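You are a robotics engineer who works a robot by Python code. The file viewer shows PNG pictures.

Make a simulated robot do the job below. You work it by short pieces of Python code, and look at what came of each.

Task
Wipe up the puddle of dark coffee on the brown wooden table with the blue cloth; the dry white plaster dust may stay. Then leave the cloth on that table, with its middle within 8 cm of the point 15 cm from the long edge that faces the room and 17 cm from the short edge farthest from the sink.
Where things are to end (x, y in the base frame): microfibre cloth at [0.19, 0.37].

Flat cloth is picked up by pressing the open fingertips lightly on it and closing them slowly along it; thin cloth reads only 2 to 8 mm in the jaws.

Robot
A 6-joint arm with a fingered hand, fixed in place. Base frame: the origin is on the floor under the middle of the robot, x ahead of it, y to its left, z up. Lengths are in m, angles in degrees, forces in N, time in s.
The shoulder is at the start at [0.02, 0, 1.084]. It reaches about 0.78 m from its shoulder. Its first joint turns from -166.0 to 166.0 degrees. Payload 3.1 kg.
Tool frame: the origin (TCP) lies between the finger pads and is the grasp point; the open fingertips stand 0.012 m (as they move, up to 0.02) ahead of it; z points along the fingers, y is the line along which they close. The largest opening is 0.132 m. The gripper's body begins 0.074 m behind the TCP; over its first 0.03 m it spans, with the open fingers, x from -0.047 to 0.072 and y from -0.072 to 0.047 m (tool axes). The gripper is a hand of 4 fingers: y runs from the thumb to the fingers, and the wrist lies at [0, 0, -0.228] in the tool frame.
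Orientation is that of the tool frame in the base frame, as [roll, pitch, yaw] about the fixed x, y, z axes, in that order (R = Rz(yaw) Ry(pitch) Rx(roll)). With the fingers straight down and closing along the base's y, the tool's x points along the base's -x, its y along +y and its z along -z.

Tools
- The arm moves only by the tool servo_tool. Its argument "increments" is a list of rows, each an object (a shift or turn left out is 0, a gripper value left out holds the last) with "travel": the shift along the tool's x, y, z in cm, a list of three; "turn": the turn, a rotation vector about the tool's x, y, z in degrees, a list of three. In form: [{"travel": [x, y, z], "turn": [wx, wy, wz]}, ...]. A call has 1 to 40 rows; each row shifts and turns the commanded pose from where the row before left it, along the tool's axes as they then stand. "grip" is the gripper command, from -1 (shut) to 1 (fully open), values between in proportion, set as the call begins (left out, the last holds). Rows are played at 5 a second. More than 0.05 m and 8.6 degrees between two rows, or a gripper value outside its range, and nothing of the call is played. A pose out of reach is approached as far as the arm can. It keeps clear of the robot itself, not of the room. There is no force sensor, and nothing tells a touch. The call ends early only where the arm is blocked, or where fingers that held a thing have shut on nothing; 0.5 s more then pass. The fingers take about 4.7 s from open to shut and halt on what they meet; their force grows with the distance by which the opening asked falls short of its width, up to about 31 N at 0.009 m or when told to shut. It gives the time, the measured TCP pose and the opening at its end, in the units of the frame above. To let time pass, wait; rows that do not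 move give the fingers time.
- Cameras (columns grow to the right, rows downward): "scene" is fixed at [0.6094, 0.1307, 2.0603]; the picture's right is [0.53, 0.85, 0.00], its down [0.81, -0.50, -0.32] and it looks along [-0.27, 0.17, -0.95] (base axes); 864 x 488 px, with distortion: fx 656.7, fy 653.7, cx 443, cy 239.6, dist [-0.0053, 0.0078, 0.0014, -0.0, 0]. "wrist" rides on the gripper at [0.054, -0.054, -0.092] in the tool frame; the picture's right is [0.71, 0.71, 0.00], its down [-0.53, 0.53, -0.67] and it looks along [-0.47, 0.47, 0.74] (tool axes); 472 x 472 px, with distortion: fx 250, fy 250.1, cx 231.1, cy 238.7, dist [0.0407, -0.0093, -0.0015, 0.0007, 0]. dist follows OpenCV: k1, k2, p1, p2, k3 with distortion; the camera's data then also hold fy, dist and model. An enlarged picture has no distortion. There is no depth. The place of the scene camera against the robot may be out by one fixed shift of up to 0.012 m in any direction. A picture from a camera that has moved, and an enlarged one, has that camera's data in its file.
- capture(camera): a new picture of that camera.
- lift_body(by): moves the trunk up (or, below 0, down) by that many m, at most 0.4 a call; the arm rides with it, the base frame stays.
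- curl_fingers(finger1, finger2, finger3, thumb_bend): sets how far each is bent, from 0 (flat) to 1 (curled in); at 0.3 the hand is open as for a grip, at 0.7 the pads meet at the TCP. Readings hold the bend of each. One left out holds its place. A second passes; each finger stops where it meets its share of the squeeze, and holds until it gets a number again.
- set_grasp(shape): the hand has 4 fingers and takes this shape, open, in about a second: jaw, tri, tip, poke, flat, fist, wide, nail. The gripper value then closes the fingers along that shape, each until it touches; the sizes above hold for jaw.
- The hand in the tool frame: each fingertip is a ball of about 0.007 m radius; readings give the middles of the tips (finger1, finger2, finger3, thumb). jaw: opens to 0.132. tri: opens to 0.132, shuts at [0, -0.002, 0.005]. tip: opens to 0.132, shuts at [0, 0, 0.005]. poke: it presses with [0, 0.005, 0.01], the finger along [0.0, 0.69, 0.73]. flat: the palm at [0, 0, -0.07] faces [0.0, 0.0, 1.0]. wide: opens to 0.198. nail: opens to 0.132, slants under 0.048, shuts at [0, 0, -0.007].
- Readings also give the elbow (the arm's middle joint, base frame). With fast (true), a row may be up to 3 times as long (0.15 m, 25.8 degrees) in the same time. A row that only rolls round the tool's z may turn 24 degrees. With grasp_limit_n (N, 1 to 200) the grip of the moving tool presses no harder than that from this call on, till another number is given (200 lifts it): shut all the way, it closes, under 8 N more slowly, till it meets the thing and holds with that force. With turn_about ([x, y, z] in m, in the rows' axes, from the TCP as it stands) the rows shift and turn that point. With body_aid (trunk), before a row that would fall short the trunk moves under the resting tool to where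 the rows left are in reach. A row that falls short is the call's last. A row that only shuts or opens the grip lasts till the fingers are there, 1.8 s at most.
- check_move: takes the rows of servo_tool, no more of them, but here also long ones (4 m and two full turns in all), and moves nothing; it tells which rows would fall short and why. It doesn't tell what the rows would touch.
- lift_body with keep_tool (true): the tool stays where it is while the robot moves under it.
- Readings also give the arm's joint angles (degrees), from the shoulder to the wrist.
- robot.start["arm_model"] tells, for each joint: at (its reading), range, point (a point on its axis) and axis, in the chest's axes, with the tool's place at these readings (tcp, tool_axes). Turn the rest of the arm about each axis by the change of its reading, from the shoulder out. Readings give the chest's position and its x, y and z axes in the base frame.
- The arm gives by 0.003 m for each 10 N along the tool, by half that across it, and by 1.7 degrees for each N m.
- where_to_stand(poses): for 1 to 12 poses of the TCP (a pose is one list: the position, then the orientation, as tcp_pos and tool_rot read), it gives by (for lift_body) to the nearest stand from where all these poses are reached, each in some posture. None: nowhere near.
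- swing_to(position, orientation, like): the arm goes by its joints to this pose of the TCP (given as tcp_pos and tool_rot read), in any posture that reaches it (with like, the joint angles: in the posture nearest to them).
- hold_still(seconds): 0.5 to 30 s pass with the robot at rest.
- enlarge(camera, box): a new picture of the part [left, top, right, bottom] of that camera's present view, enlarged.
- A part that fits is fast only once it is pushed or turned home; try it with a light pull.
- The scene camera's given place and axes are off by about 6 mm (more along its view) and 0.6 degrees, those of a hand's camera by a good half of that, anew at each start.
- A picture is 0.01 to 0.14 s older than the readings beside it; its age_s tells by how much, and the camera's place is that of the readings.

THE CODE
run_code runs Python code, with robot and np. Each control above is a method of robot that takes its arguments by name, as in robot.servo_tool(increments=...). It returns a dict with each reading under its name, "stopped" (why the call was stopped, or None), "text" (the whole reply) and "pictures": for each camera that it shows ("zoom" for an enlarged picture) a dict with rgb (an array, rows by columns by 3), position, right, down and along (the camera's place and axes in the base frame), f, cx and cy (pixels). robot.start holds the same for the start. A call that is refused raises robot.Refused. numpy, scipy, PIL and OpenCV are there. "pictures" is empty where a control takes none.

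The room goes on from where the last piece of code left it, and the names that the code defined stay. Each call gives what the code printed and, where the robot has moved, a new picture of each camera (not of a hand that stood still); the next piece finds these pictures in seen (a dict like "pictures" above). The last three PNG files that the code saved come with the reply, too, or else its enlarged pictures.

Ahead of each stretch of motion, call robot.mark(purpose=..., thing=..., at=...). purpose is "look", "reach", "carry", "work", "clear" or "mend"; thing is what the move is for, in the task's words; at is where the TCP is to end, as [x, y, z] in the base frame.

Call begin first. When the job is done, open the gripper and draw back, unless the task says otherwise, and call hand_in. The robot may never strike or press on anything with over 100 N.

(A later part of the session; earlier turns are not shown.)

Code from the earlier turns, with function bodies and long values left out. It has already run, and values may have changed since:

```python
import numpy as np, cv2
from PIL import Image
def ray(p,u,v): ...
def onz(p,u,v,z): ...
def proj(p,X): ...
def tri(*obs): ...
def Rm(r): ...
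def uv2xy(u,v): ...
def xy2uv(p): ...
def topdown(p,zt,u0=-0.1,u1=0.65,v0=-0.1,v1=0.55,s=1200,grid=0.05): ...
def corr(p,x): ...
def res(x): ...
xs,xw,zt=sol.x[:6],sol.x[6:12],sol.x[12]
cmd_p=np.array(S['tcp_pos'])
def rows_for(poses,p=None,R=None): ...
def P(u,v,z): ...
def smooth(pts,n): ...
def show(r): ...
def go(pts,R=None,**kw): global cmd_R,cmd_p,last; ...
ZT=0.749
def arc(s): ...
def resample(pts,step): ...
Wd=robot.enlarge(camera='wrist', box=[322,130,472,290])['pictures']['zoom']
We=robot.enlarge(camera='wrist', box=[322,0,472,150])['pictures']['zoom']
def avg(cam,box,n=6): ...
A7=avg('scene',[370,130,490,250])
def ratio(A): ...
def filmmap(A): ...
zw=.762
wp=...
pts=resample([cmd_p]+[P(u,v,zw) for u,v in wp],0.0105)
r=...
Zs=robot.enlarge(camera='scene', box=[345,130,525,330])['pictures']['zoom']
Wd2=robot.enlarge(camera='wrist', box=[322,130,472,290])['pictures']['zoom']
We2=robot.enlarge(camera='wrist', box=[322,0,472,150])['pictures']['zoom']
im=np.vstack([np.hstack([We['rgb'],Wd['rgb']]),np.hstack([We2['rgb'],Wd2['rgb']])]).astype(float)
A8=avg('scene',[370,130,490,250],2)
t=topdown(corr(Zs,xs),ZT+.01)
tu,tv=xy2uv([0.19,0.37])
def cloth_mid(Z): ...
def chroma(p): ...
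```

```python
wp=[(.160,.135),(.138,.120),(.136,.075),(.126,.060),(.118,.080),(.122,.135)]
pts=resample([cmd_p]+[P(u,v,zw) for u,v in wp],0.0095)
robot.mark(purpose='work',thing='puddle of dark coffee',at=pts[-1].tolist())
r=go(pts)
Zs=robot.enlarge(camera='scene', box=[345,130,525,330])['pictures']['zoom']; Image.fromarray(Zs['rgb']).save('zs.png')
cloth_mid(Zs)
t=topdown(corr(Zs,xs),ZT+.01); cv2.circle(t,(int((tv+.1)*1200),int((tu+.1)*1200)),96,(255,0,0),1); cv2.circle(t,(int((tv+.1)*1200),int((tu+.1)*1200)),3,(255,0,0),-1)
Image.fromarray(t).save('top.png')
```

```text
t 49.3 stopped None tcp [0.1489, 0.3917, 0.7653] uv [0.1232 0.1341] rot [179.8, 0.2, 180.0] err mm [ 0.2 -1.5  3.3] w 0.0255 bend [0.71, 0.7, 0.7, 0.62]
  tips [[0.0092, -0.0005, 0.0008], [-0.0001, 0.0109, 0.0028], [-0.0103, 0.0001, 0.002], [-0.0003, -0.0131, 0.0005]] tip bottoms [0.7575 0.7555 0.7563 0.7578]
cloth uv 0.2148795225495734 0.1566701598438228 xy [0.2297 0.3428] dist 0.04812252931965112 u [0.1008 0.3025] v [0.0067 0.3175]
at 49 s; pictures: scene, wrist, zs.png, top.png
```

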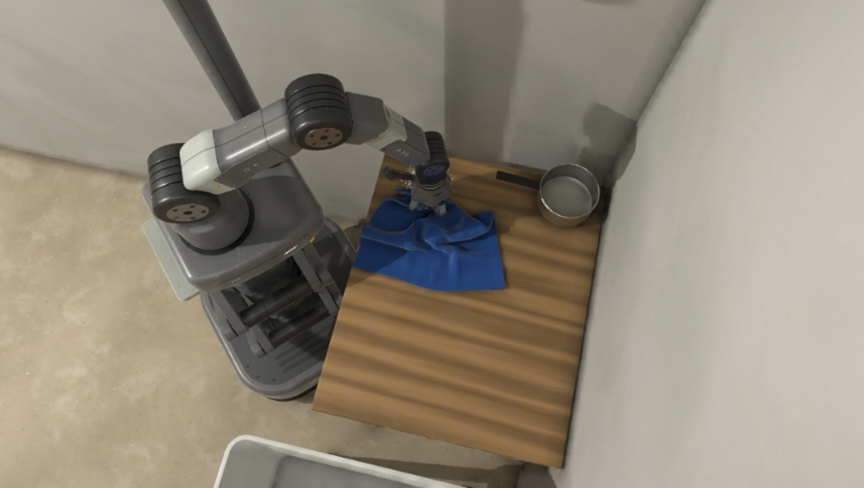

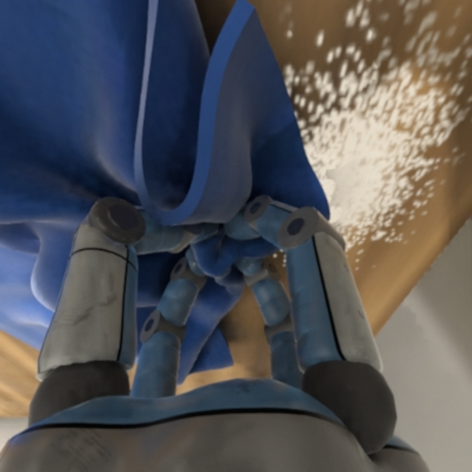

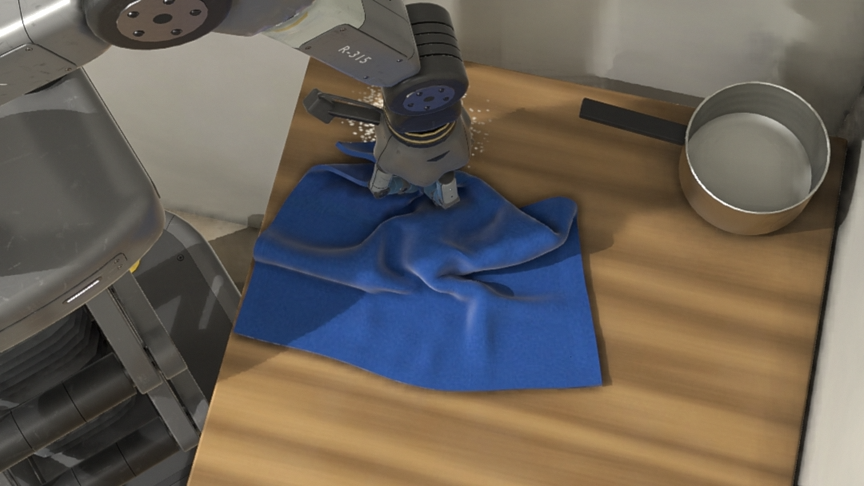

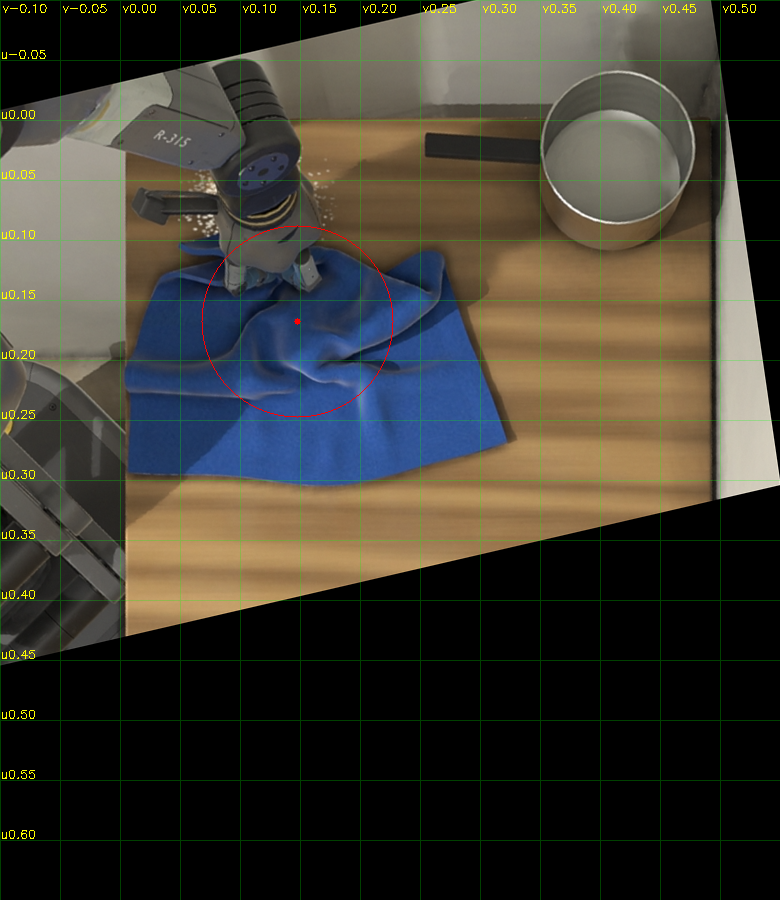

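```python
robot.mark(purpose='clear',thing='blue cloth',at=P(.122,.135,.95).tolist())
pts=[P(.122,.135,z) for z in (.768,.772,.775,.778,.781,.784,.787,.790,.794)]
r=go(pts+smooth([pts[-1],P(.122,.135,.95)],10),grip=1.0)
Zs=robot.enlarge(camera='scene', box=[345,130,605,330])['pictures']['zoom']; Image.fromarray(Zs['rgb']).save('zs.png')
cloth_mid(Zs)
t=topdown(corr(Zs,xs),ZT+.01); cv2.circle(t,(int((tv+.1)*1200),int((tu+.1)*1200)),96,(255,0,0),1); cv2.circle(t,(int((tv+.1)*1200),int((tu+.1)*1200)),3,(255,0,0),-1)
Image.fromarray(t).save('top.png')
Image.fromarray(filmmap(avg('scene',[370,130,490,250],2))).save('film.png')
```

```text
t 53.3 stopped None tcp [0.1493, 0.3915, 0.9513] uv [0.1236 0.1342] rot [179.7, 0.3, 180.0] err mm [ 0.6 -1.7  1.3] w 0.1315 bend [0.3, 0.3, 0.3, 0.29]
  tips [[0.073, 0.0005, 0.0053], [0.0005, 0.0721, 0.006], [-0.0728, 0.0001, 0.0039], [-0.0001, -0.0733, 0.0054]] tip bottoms [0.9386 0.9387 0.9408 0.9385]
cloth uv 0.20584663164385944 0.1554595448918012 xy [0.2225 0.3484] dist 0.039024341710886076 u [0.0558 0.3025] v [0.0083 0.3185]
at 53 s; pictures: scene, wrist, zs.png, top.png, film.png
```

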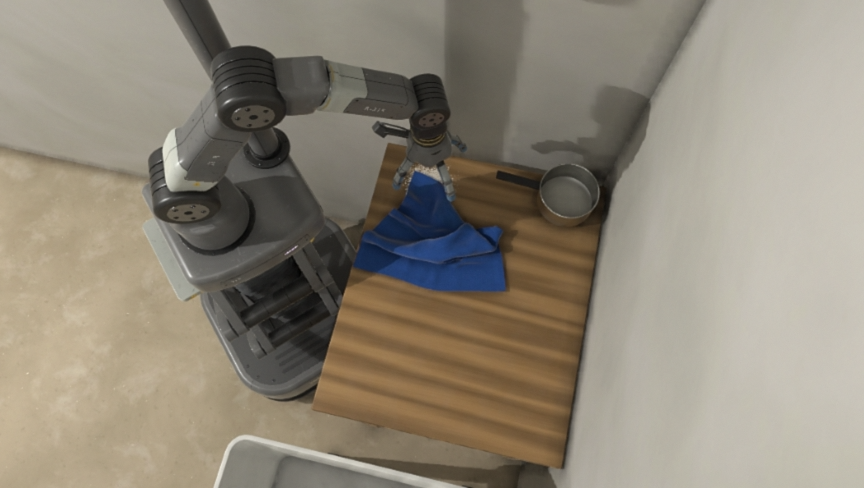

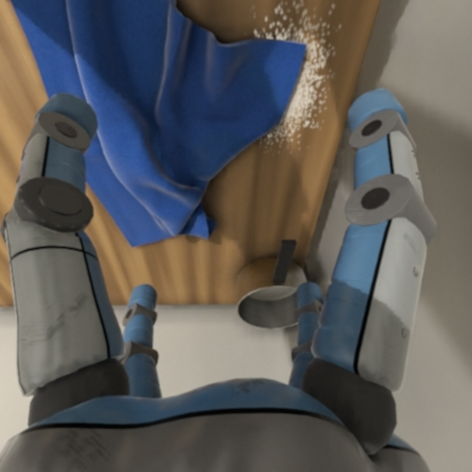

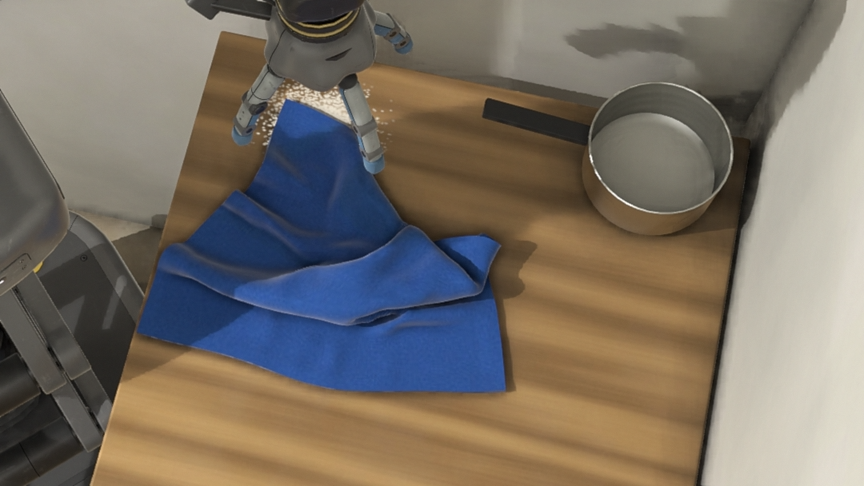

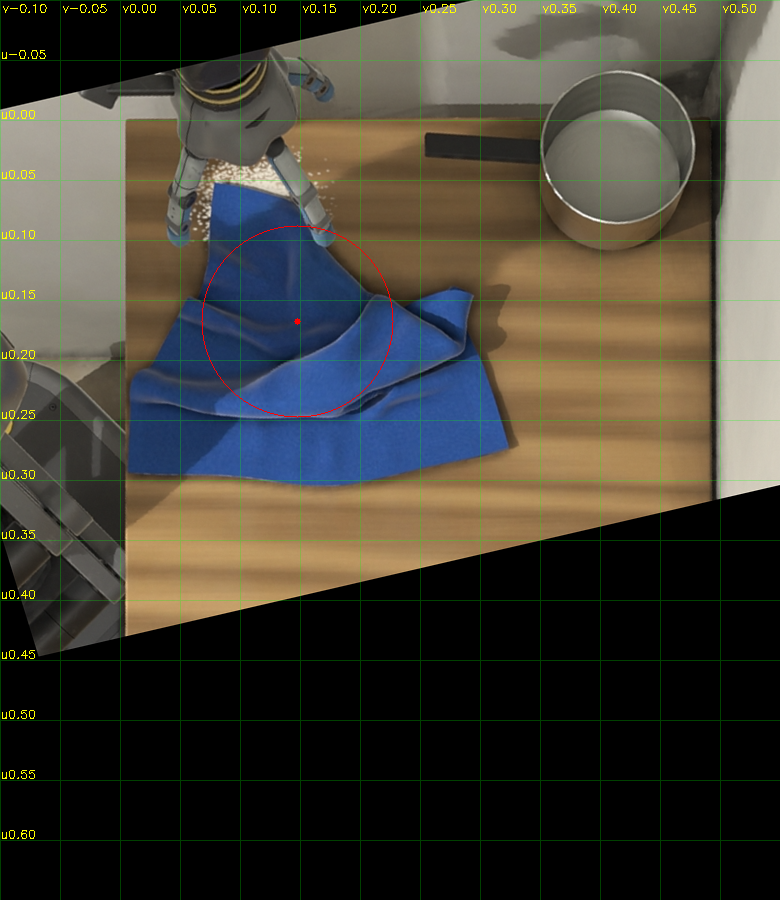

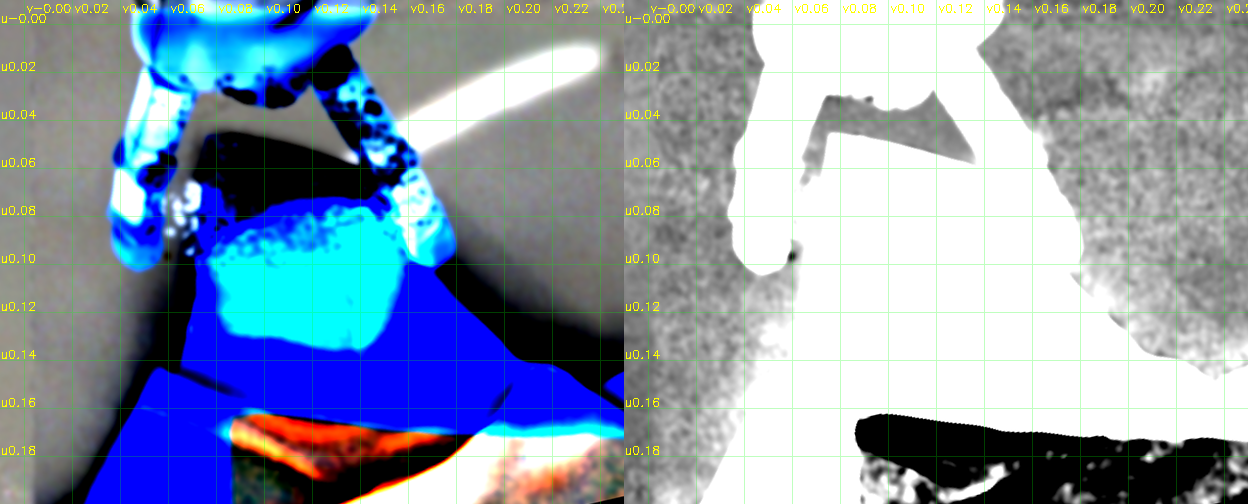

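Request:
hand_in()

```text
Handed in.
```

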